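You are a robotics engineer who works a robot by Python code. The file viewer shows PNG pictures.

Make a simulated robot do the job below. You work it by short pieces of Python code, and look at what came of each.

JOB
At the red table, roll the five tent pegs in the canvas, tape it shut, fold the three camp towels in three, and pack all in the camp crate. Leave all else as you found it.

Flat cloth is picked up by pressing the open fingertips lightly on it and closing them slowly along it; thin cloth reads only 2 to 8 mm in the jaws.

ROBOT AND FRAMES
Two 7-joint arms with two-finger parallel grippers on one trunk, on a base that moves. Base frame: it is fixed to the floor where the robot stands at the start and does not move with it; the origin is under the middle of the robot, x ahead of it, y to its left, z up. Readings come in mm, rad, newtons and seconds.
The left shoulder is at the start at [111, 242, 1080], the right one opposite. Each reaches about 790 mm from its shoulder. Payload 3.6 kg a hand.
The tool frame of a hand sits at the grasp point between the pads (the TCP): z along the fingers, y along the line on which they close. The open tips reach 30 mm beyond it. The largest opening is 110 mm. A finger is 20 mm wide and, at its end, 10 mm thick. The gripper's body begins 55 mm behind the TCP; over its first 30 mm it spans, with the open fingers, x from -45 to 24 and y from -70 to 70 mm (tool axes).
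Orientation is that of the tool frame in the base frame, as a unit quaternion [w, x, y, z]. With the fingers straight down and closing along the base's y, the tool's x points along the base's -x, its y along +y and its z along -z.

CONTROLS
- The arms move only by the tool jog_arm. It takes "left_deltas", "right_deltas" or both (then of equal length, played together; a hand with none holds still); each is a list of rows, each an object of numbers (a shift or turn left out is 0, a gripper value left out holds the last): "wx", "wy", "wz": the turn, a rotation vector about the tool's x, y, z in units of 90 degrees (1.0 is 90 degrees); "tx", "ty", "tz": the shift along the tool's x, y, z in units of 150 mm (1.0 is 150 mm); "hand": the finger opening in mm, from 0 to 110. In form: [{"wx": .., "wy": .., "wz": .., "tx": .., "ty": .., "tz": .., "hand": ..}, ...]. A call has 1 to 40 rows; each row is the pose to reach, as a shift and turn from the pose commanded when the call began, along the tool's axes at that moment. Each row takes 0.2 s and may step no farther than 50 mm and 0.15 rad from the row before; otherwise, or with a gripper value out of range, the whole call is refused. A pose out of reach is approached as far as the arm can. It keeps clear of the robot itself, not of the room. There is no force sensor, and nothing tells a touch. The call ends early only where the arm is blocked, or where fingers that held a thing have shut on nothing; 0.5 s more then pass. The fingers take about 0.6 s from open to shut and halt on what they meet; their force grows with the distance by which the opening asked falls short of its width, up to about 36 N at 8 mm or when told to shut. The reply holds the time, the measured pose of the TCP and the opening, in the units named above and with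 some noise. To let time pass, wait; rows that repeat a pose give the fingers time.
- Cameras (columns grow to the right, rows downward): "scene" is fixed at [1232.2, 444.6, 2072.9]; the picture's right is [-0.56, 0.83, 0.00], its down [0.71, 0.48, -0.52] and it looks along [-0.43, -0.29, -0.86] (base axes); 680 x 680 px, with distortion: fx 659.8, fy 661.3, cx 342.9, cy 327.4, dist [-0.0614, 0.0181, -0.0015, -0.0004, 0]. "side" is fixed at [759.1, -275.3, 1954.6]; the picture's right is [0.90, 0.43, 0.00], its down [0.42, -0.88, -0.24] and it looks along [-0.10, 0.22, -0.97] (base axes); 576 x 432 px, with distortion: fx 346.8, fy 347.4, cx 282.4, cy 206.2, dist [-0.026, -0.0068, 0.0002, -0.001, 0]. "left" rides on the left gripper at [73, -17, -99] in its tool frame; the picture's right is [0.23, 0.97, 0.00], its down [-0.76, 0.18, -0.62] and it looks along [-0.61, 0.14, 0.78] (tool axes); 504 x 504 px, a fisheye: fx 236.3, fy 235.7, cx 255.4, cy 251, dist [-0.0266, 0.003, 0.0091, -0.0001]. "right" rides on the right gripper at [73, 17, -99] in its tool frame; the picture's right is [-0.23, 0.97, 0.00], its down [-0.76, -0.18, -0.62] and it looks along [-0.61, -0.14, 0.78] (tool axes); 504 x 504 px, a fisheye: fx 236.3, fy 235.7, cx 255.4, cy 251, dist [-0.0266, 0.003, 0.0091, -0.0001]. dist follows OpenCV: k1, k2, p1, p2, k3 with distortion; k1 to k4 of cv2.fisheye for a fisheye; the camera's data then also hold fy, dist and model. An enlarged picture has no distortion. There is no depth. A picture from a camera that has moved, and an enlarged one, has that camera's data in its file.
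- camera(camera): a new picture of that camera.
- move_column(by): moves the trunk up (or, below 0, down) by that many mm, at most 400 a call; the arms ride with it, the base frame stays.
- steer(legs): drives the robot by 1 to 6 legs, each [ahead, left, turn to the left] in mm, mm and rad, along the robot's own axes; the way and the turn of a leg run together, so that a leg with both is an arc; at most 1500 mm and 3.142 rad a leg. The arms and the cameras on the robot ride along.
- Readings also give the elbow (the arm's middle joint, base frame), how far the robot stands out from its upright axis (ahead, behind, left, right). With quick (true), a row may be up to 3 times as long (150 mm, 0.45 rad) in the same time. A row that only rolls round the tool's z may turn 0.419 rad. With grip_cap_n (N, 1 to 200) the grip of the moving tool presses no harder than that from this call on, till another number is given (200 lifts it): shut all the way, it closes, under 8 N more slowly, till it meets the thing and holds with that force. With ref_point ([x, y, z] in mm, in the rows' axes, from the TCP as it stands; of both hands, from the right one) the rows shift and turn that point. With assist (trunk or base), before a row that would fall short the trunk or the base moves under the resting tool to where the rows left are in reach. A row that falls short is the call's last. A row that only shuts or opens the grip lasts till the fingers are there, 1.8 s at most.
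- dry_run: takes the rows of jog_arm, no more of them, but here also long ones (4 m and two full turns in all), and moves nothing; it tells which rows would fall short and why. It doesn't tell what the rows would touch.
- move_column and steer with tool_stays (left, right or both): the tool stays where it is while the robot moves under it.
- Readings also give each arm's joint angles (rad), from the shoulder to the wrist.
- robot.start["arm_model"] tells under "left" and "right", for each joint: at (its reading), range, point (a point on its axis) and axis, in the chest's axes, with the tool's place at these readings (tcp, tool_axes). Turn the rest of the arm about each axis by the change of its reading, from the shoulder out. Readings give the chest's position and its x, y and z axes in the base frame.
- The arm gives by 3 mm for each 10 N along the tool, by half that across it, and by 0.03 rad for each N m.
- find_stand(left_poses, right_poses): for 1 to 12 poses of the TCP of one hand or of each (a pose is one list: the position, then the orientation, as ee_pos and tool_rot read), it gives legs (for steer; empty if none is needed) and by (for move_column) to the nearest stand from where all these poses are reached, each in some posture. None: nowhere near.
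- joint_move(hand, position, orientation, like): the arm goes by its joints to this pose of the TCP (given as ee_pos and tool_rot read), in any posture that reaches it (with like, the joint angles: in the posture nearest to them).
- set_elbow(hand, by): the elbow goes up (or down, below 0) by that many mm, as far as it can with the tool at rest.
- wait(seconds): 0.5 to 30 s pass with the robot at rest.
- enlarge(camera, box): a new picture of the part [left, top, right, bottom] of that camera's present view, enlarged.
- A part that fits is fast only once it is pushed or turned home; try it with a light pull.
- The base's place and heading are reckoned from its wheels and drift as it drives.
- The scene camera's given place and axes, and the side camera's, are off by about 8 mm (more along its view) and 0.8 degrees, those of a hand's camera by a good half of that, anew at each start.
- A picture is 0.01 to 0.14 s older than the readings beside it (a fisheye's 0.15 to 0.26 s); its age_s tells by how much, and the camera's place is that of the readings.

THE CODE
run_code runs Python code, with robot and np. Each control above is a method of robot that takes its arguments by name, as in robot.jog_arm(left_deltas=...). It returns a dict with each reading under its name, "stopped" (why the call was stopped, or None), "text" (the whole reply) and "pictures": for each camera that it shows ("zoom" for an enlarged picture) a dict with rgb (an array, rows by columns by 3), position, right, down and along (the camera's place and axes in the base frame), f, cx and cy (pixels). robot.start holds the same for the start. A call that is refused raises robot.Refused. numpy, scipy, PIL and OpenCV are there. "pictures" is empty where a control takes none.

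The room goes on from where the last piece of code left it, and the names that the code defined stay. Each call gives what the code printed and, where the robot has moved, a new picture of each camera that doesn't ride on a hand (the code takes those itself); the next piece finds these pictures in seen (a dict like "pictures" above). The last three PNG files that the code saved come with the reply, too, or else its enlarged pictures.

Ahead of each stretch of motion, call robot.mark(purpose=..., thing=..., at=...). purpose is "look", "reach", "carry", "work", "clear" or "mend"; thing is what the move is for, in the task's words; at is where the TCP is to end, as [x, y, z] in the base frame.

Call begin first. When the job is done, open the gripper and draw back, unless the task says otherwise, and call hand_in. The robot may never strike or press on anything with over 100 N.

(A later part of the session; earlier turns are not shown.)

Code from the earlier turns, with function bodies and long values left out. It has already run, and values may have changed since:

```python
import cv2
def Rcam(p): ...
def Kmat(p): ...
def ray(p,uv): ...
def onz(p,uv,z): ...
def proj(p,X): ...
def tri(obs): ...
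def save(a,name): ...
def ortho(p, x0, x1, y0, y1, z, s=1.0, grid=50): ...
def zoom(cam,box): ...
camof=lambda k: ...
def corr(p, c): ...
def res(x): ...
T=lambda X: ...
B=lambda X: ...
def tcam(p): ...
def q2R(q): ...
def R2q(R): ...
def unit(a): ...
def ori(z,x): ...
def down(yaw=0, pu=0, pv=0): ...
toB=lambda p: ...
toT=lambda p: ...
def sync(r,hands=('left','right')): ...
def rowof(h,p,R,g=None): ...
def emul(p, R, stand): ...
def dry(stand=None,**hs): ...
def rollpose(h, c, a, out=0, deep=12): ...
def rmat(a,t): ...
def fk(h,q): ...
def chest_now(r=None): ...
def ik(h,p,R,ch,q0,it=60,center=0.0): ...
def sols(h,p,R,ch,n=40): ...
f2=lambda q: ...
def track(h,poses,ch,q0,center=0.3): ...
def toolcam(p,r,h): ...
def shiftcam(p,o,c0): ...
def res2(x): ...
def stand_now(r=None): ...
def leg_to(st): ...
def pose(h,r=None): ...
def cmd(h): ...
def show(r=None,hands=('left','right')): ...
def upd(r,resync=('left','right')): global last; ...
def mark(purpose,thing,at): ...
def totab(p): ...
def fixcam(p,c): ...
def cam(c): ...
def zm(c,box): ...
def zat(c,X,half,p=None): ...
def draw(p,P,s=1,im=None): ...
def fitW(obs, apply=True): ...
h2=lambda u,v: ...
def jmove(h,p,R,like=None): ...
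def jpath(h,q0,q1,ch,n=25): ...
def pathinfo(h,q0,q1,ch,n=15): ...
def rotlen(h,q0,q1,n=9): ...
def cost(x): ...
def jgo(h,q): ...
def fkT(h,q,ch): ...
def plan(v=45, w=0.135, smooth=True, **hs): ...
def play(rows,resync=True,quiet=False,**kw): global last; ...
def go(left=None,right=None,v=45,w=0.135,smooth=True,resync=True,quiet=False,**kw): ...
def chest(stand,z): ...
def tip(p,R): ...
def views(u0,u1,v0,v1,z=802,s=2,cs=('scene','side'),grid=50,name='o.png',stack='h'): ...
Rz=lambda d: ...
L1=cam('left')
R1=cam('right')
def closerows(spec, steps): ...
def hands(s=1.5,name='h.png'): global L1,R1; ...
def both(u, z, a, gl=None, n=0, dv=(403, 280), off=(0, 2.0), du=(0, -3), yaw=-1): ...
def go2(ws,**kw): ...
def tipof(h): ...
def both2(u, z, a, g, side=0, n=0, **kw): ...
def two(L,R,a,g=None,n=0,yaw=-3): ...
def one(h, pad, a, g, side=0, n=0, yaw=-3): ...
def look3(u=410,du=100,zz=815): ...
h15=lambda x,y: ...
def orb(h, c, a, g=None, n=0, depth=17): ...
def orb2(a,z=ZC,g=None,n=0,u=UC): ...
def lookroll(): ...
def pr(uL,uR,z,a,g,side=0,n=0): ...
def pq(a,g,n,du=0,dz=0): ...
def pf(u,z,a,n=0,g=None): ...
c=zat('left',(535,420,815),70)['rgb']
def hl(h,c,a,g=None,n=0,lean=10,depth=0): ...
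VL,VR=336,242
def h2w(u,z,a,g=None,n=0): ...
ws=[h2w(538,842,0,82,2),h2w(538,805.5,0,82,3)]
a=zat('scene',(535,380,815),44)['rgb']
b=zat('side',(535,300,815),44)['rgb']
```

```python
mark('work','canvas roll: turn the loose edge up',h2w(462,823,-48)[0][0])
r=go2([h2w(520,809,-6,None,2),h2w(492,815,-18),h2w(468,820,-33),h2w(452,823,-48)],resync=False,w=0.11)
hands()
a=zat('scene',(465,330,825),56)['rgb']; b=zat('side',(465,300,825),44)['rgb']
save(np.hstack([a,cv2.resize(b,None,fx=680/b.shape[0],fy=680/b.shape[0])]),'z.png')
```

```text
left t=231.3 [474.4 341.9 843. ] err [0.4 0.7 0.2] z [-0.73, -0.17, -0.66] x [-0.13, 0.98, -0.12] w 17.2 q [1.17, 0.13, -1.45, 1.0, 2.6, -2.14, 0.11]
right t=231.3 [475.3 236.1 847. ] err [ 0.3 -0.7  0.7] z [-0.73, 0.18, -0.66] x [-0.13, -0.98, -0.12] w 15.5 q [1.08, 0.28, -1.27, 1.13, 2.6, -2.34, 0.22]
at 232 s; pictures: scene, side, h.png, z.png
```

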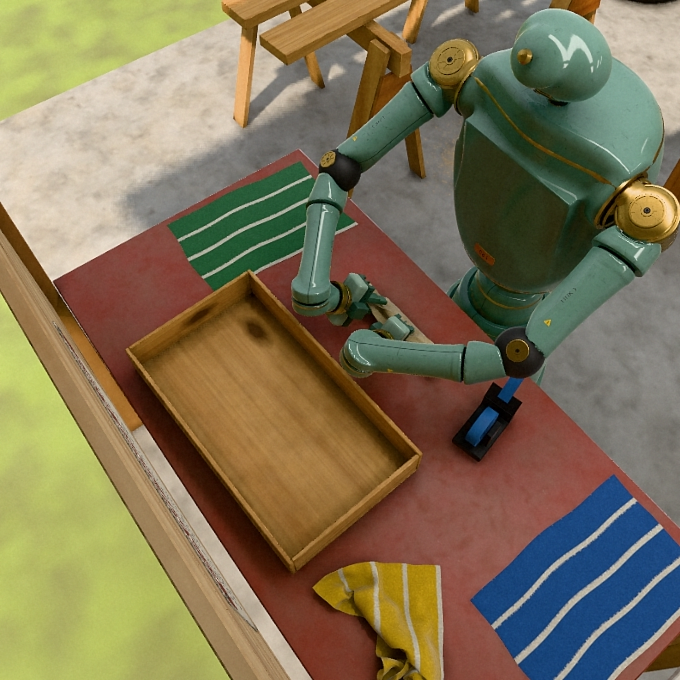

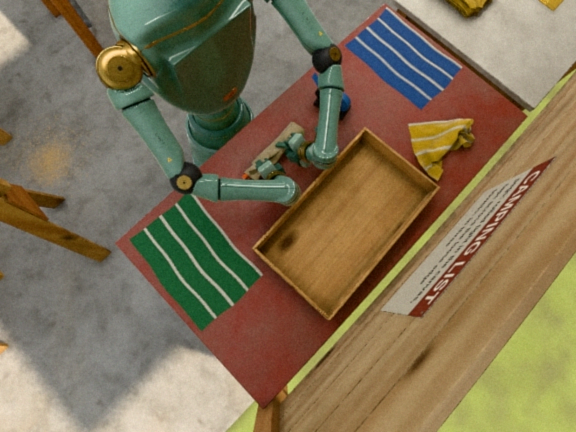

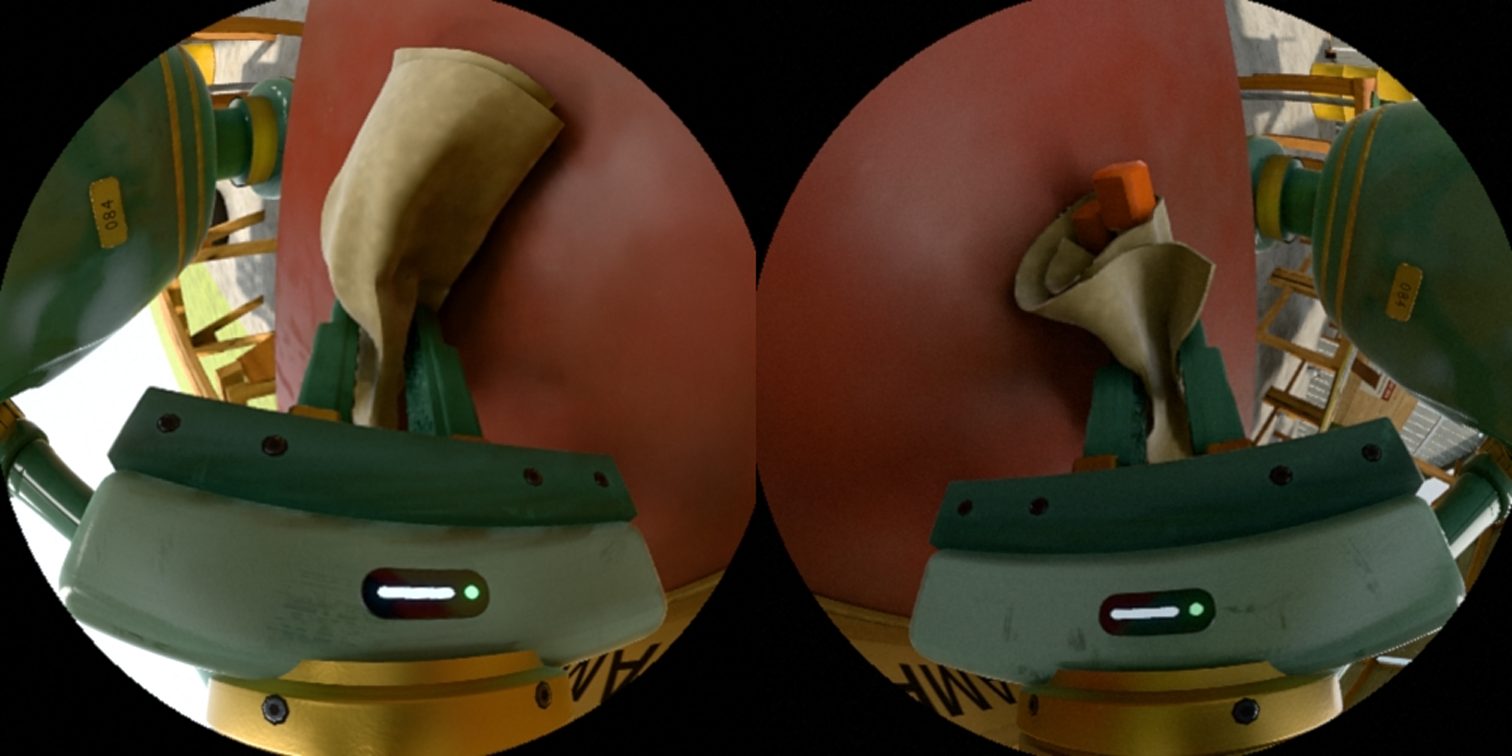

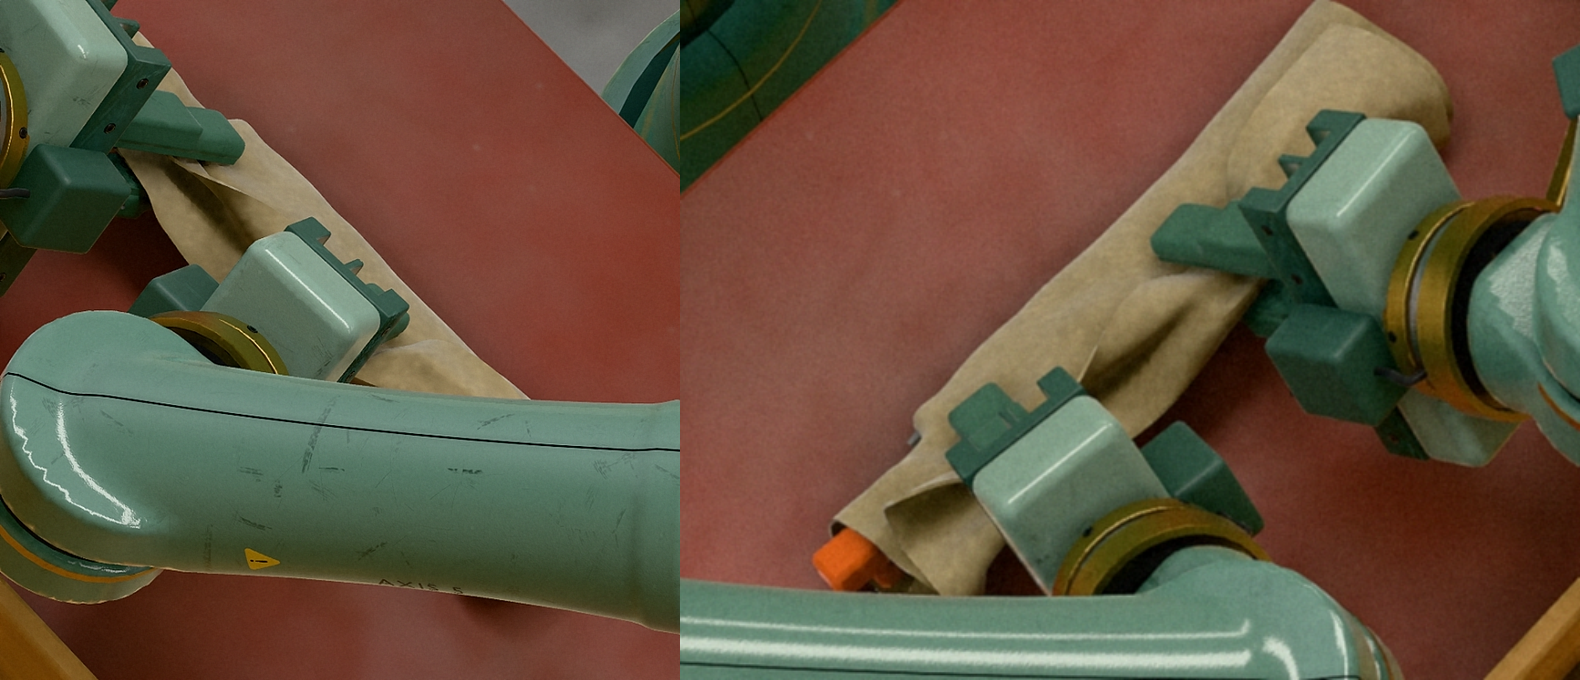

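```python
mark('clear','canvas roll',h2w(470,868,0)[0][0])
r=go2([h2w(454,823,-48,30,2),h2w(492,824,-46,34,3),h2w(505,850,-30,50,2),h2w(470,872,0,76,2)],resync=False,grip_cap_n=200)
hands()
a=zat('scene',(455,340,815),50)['rgb']; b=zat('side',(455,300,815),44)['rgb']
save(np.hstack([a,cv2.resize(b,None,fx=680/b.shape[0],fy=680/b.shape[0])]),'z.png')
save(np.hstack([ortho(L1,380,540,300,480,815,3.5,20),ortho(R1,380,540,140,300,815,3.5,20)]),'o.png')
```

```text
left t=240.3 [469.9 341.7 901.8] err [-0.1  0.5  0.3] z [-0.0, -0.18, -0.98] x [-0.0, 0.98, -0.18] w 76.2 q [1.25, 0.41, -1.46, 1.93, 1.73, -1.77, 0.46]
right t=240.3 [470.3 236.1 905.3] err [-0.7 -0.7  0.3] z [0.0, 0.17, -0.99] x [-0.0, -0.99, -0.17] w 75.9 q [0.96, 0.52, -1.1, 2.03, 1.78, -2.11, 0.42]
at 240 s; pictures: scene, side, h.png, z.png, o.png
```

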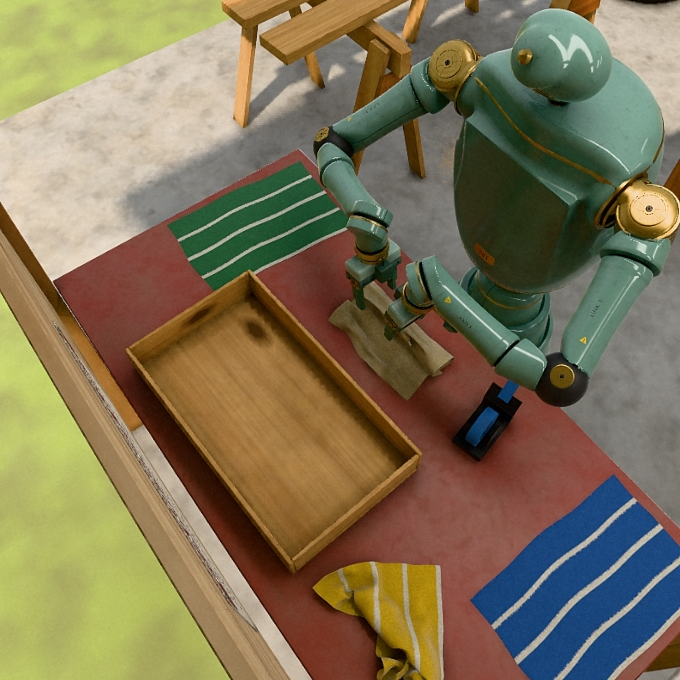

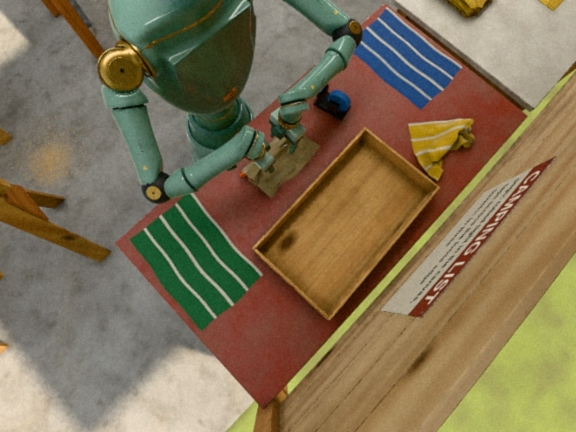

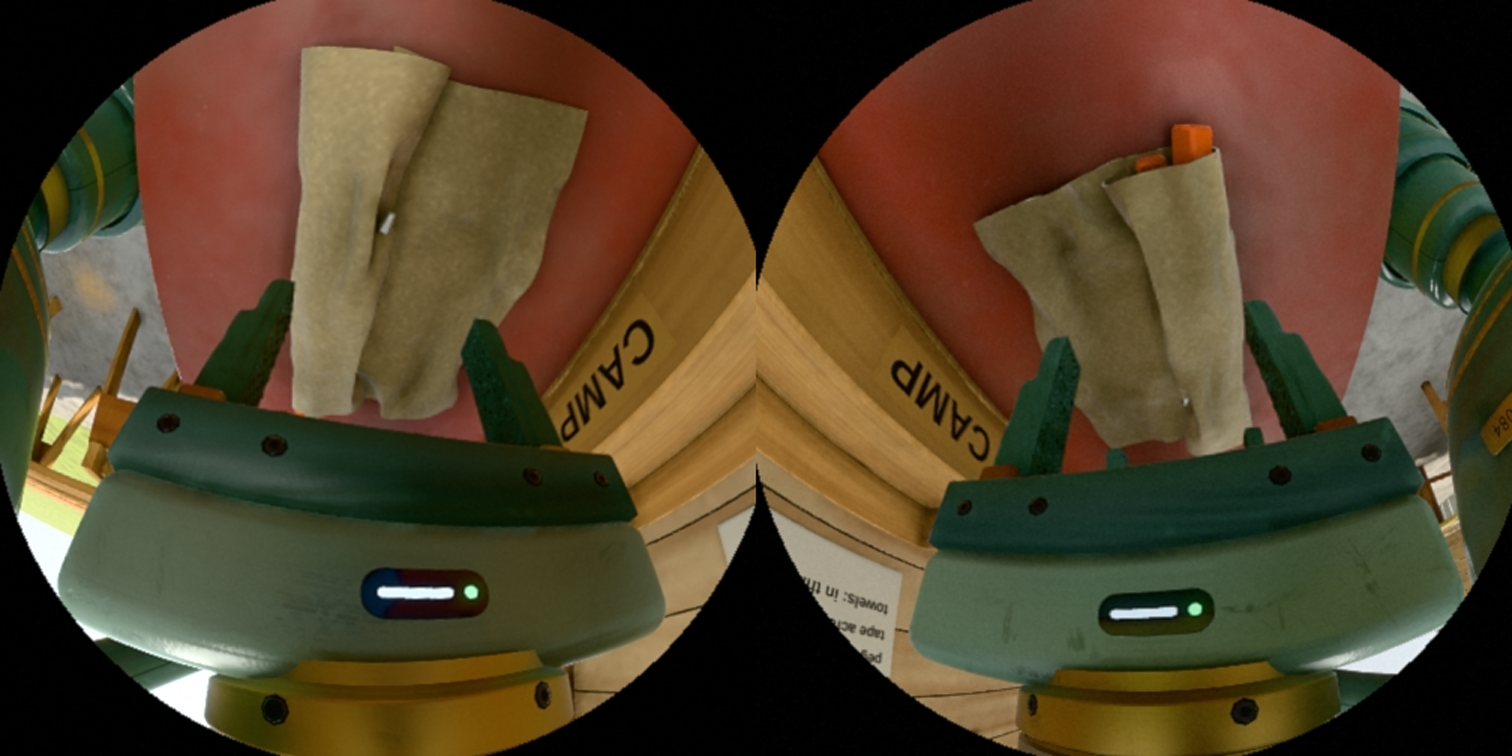

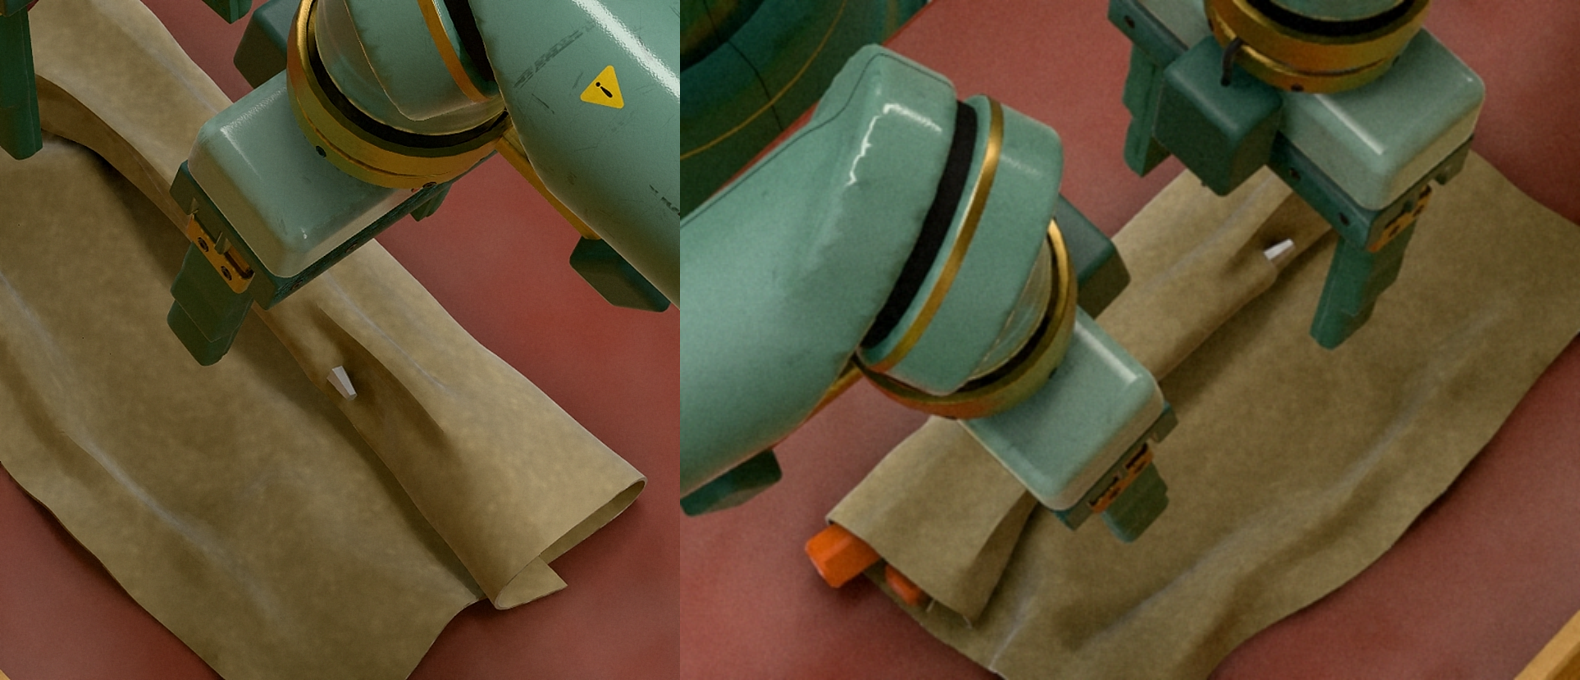

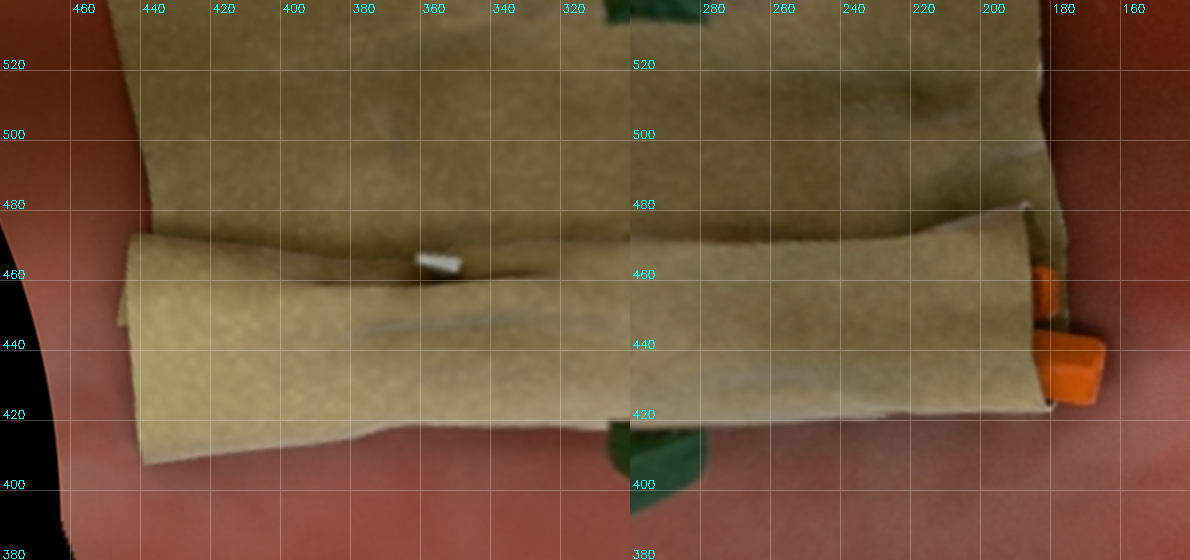

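```python
views(380,640,140,480,803,2.5,('scene','side'),20,'o.png','h')
VL,VR=333,248
mark('reach','canvas roll',h2w(433,816,0)[0][0])
r=go2([h2w(440,850,0,20,2),h2w(433,836,0,0,2),h2w(433,824,0,0,2)],resync=False)
E=lambda:[round(float(pose(h)[0][2]-cmd(h)[0][2]),1) for h in('left','right')]
print(E())
hands()
```

```text
left t=242.2 [431.8 337.7 854.5] err [-1.2 -0.5  1. ] z [-0.0, -0.18, -0.98] x [-0.0, 0.98, -0.18] w 0.0 q [1.13, 0.41, -1.52, 1.97, 1.56, -1.71, 0.5]
right t=242.2 [433.3 242.9 857.4] err [-0.7  0.1  0.4] z [-0.0, 0.17, -0.99] x [-0.0, -0.99, -0.17] w 0.0 q [0.81, 0.53, -1.15, 2.08, 1.58, -2.03, 0.4]
[1.0, 0.4]
at 242 s; pictures: scene, side, o.png, h.png
```

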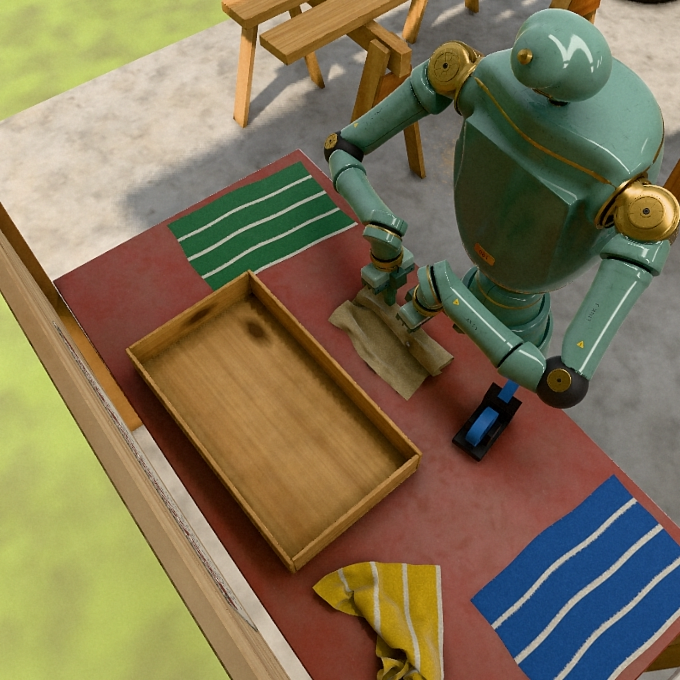

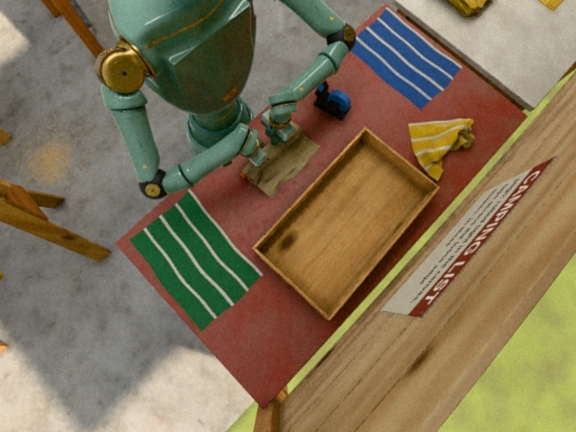

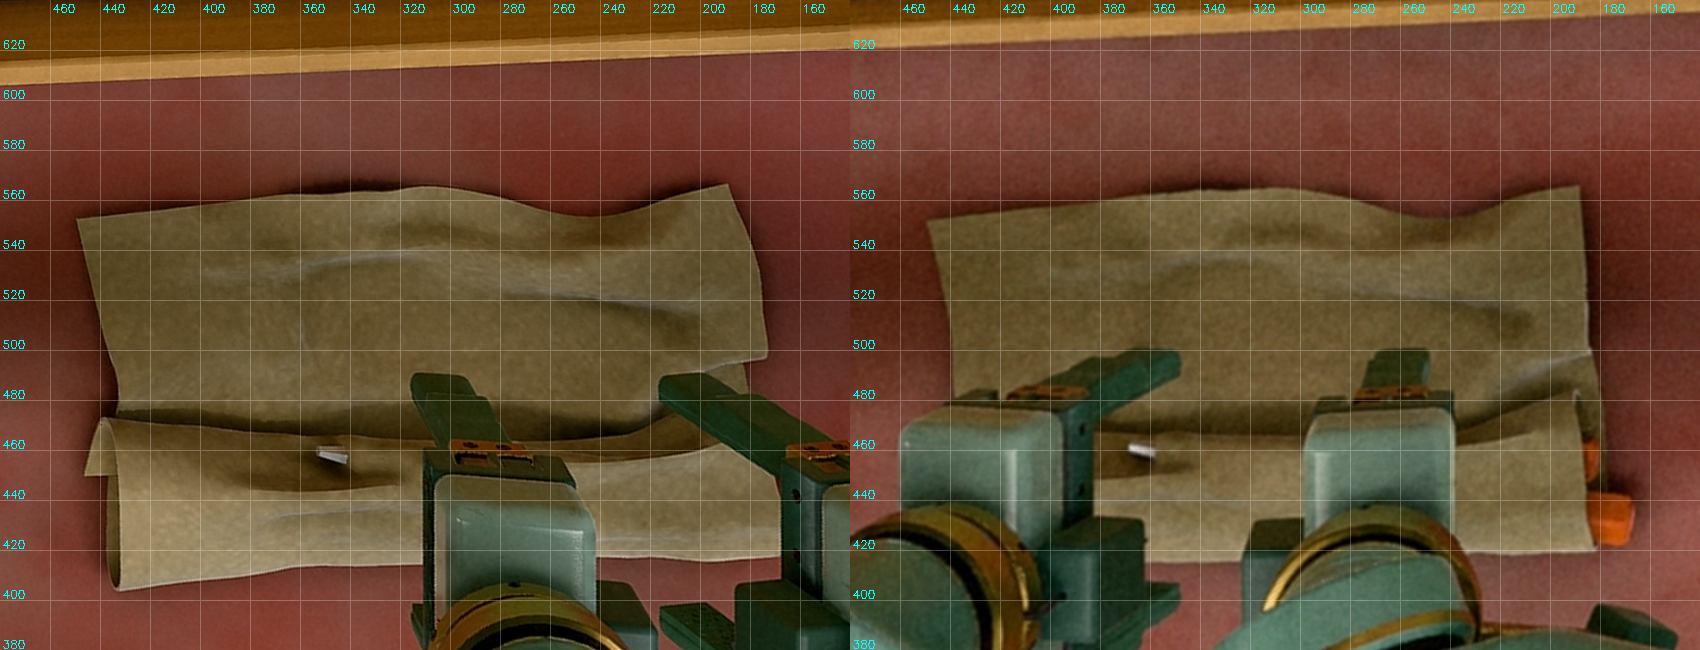

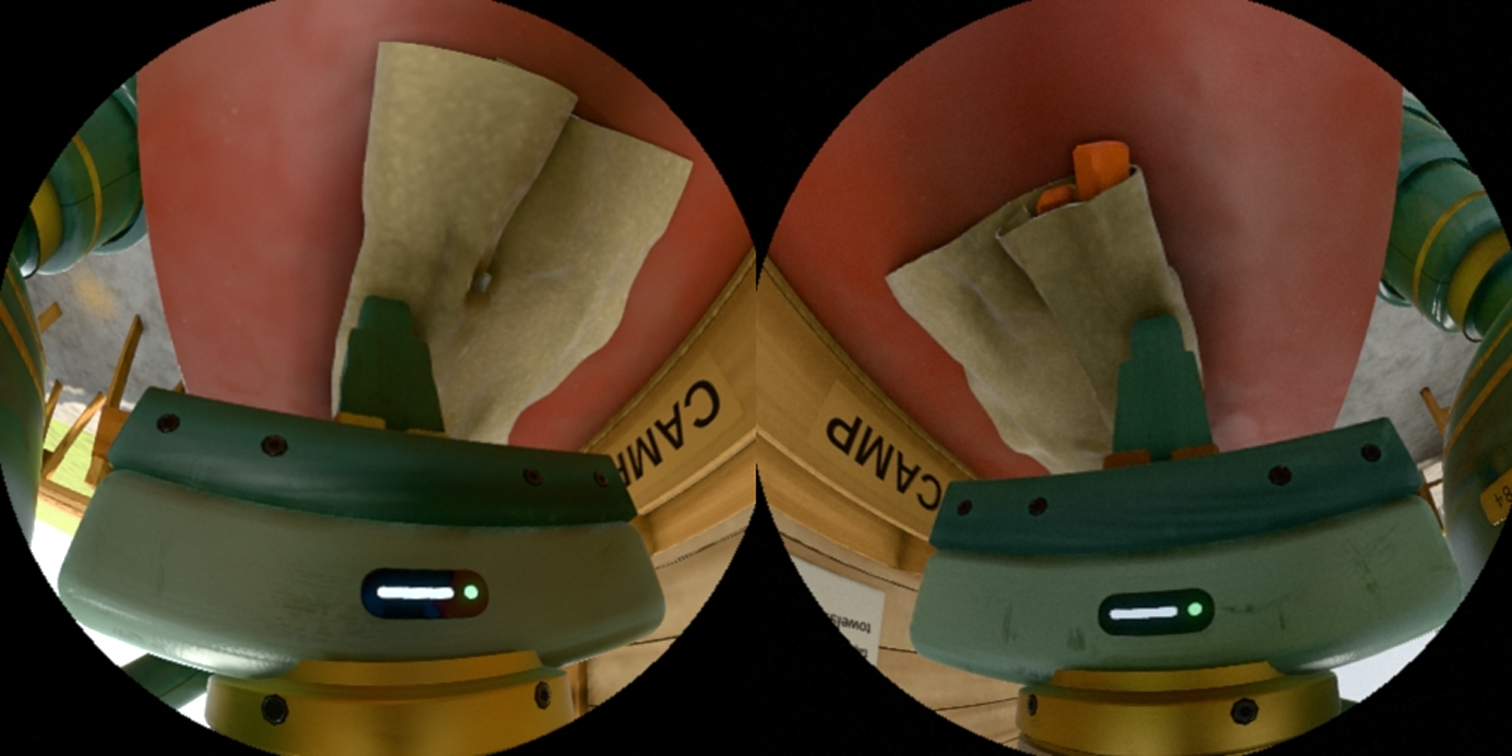

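```python
mark('work','canvas roll: roll it forward',h2w(490,821,0)[0][0])
r=go2([h2w(434,821,0,0,1),h2w(462,821,0,0,5)],resync=False); print(E())
hands()
views(380,600,140,480,810,2.5,('scene','side'),20,'o.png','h')
```

```text
left t=244.3 [460.9 337.8 851. ] err [-1.1 -0.4  0.5] z [-0.0, -0.18, -0.98] x [-0.0, 0.98, -0.18] w 0.0 q [1.14, 0.4, -1.5, 1.87, 1.58, -1.69, 0.4]
right t=244.3 [462.1 242.4 854.4] err [-0.9 -0.3  0.4] z [-0.0, 0.17, -0.99] x [-0.0, -0.99, -0.17] w 0.0 q [0.83, 0.49, -1.1, 1.97, 1.59, -2.02, 0.31]
[0.5, 0.4]
at 245 s; pictures: scene, side, h.png, o.png
```

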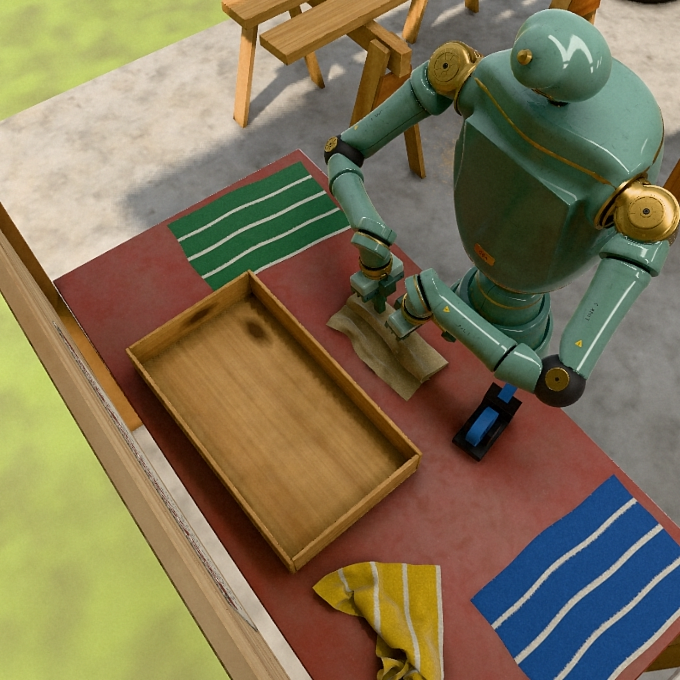

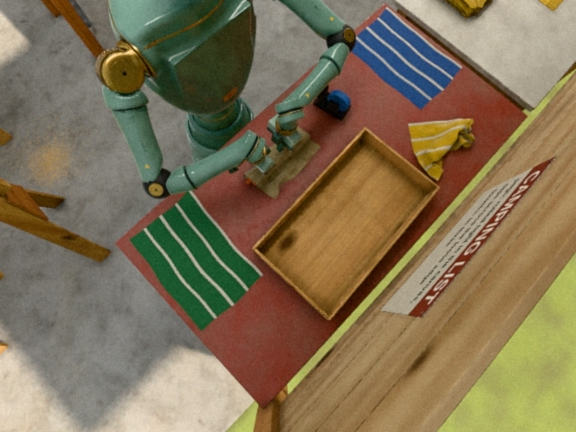

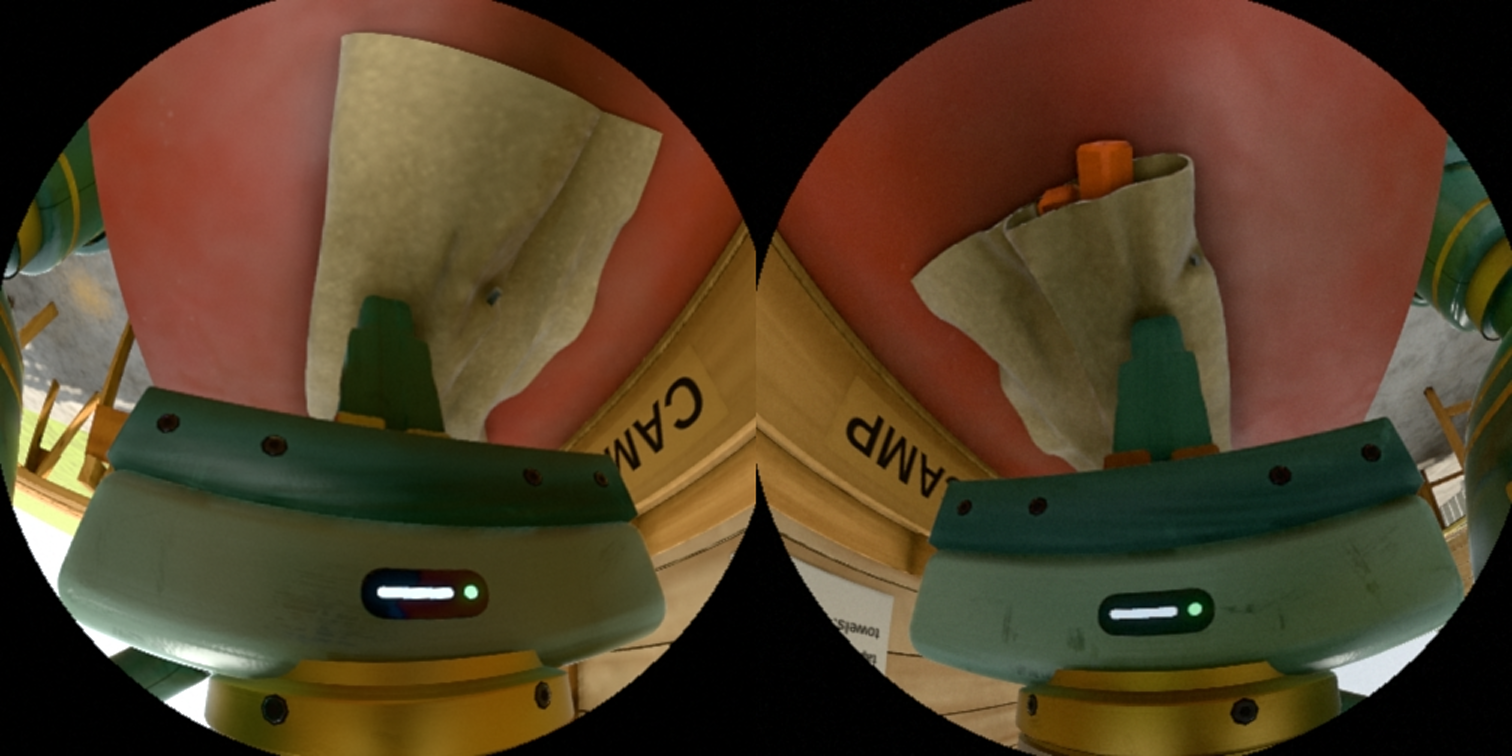

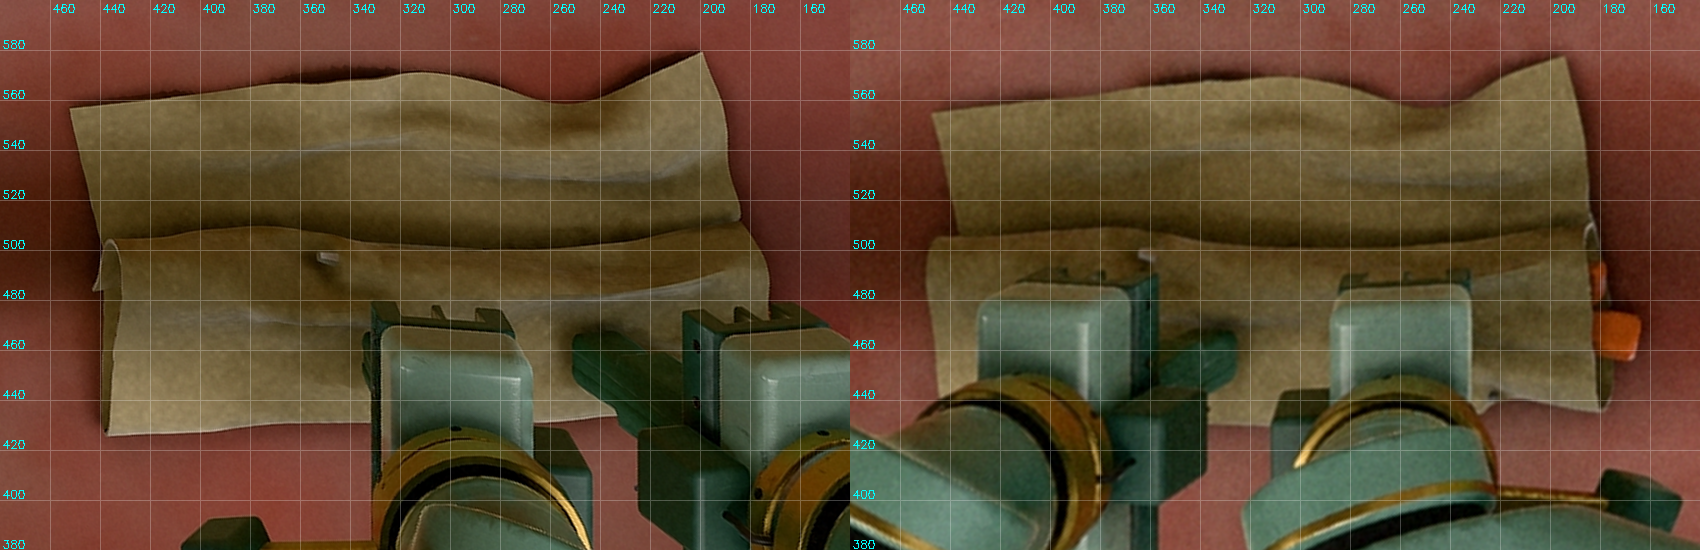

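```python
def rk(u,z,a,g,side,n=0,vl=403,vr=265,du=0): return one('left',(u+du,vl,z),a,g,side,n,yaw=0),one('right',(u,vr,z+3.8),a,g,side,n,yaw=0)
mark('mend','canvas roll: rake the inner turn tight',rk(538,798.5,-6,56,1)[0][0])
r=go2([h2w(462,842,0,0,2),rk(515,846,-3,16,0,3),rk(539,820,-6,20,1,2,du=4),rk(539,798.7,-6,20,1,3,du=4)],resync=False); print(E())
r=go2([rk(539,798.7,-6,57,1,7,du=4)],resync=False); print(E())
hands()
views(380,600,140,480,810,2.5,('scene','side'),20,'o.png','h')
```

```text
left t=247.2 [535.3 402.6 831.5] err [-0.9 -0.4  1.9] z [-0.1, 0.0, -0.99] x [-0.0, 1.0, 0.0] w 20.1 q [1.21, 0.38, -1.48, 1.52, 1.78, -1.8, 0.13]
right t=247.2 [531.6 264.4 835.4] err [-0.6 -0.6  2. ] z [-0.1, 0.0, -0.99] x [-0.0, -1.0, -0.0] w 20.1 q [0.99, 0.25, -1.16, 1.48, 1.7, -2.13, 0.22]
[1.9, 2.0]
left t=249.1 [517.7 402.5 833.1] err [-0.  -0.5  1.6] z [-0.1, -0.01, -1.0] x [-0.0, 1.0, -0.01] w 57.1 q [1.2, 0.42, -1.5, 1.61, 1.77, -1.8, 0.19]
right t=249.1 [514.4 264.5 837.3] err [ 0.6 -0.5  2. ] z [-0.1, 0.0, -1.0] x [-0.0, -1.0, -0.0] w 57.1 q [0.98, 0.28, -1.18, 1.57, 1.71, -2.14, 0.28]
[1.6, 2.0]
at 249 s; pictures: scene, side, h.png, o.png
```

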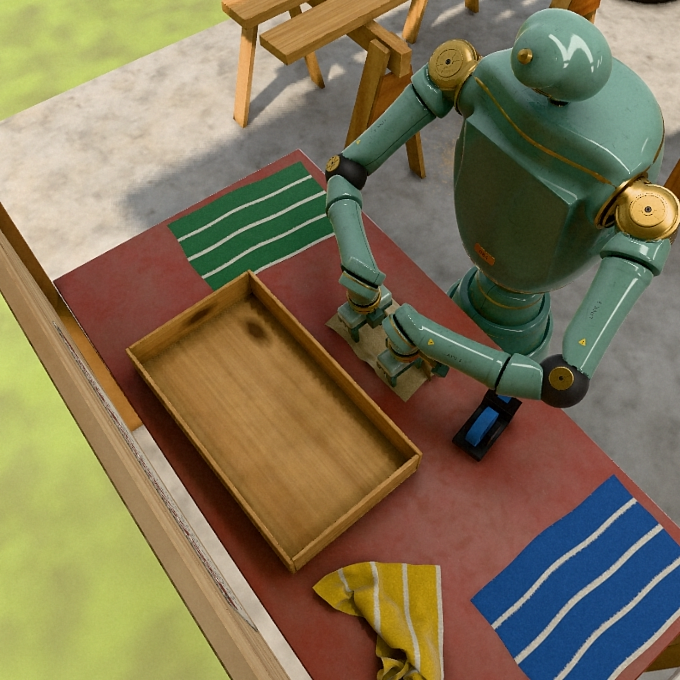

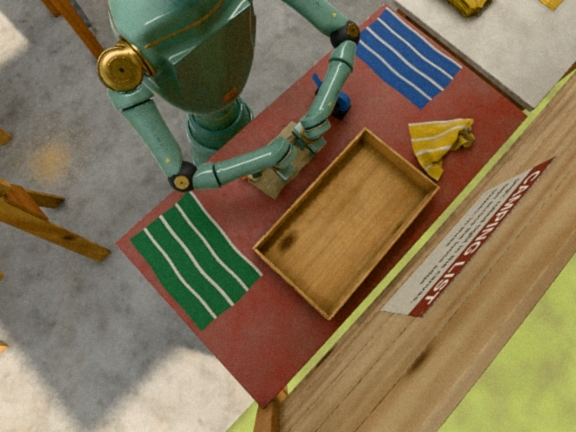

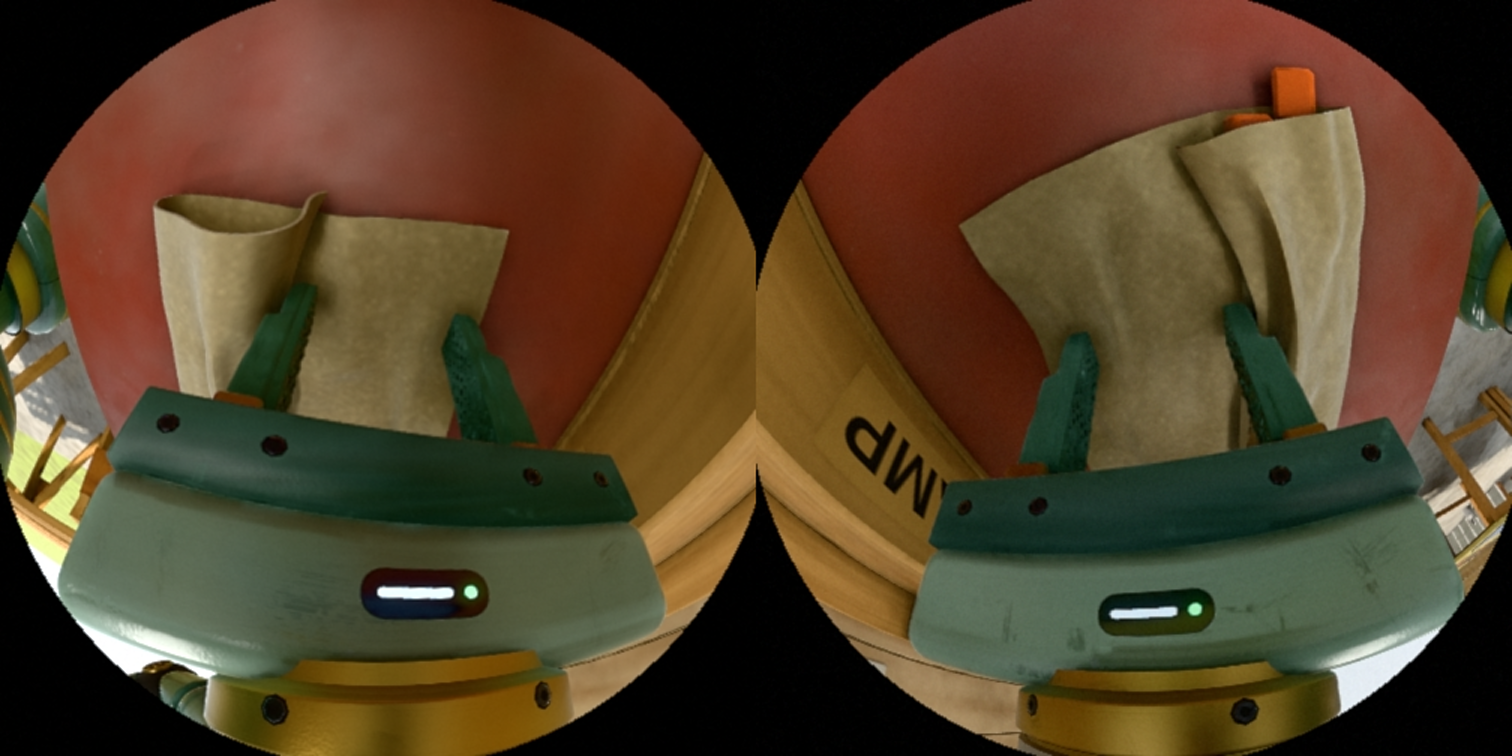

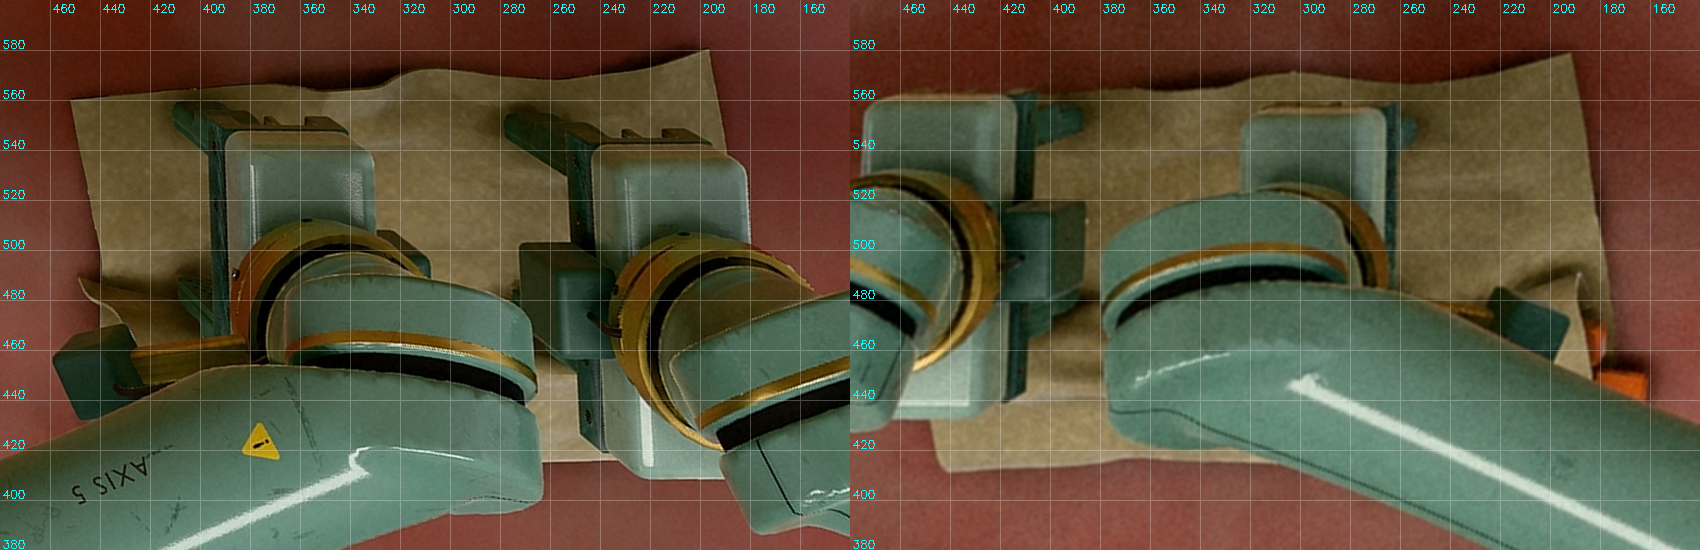

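```python
mark('reach','far edge of the canvas',rk(552,850,0,40,0,vl=392,vr=240)[0][0])
r=go2([rk(541,822,-6,54,1,2,du=4),rk(556,862,0,40,0,3,vl=392,vr=240)],resync=False)
hands()
views(380,600,140,480,810,2.5,('scene','side'),20,'o.png','h')
a=zat('scene',(450,400,812),36)['rgb']; b=zat('side',(450,230,812),26)['rgb']
save(np.hstack([a,cv2.resize(b,None,fx=680/b.shape[0],fy=680/b.shape[0])]),'z.png')
```

```text
left t=250.9 [555.6 392.  892.4] err [-0.4  0.   0.4] z [-0.0, -0.0, -1.0] x [0.0, 1.0, -0.0] w 40.3 q [1.33, 0.39, -1.47, 1.61, 1.82, -1.86, 0.24]
right t=250.9 [555.2 239.5 896.5] err [-0.8 -0.5  0.7] z [-0.0, 0.0, -1.0] x [-0.0, -1.0, -0.0] w 39.9 q [1.1, 0.35, -1.15, 1.62, 1.79, -2.2, 0.3]
at 251 s; pictures: scene, side, h.png, o.png, z.png
```

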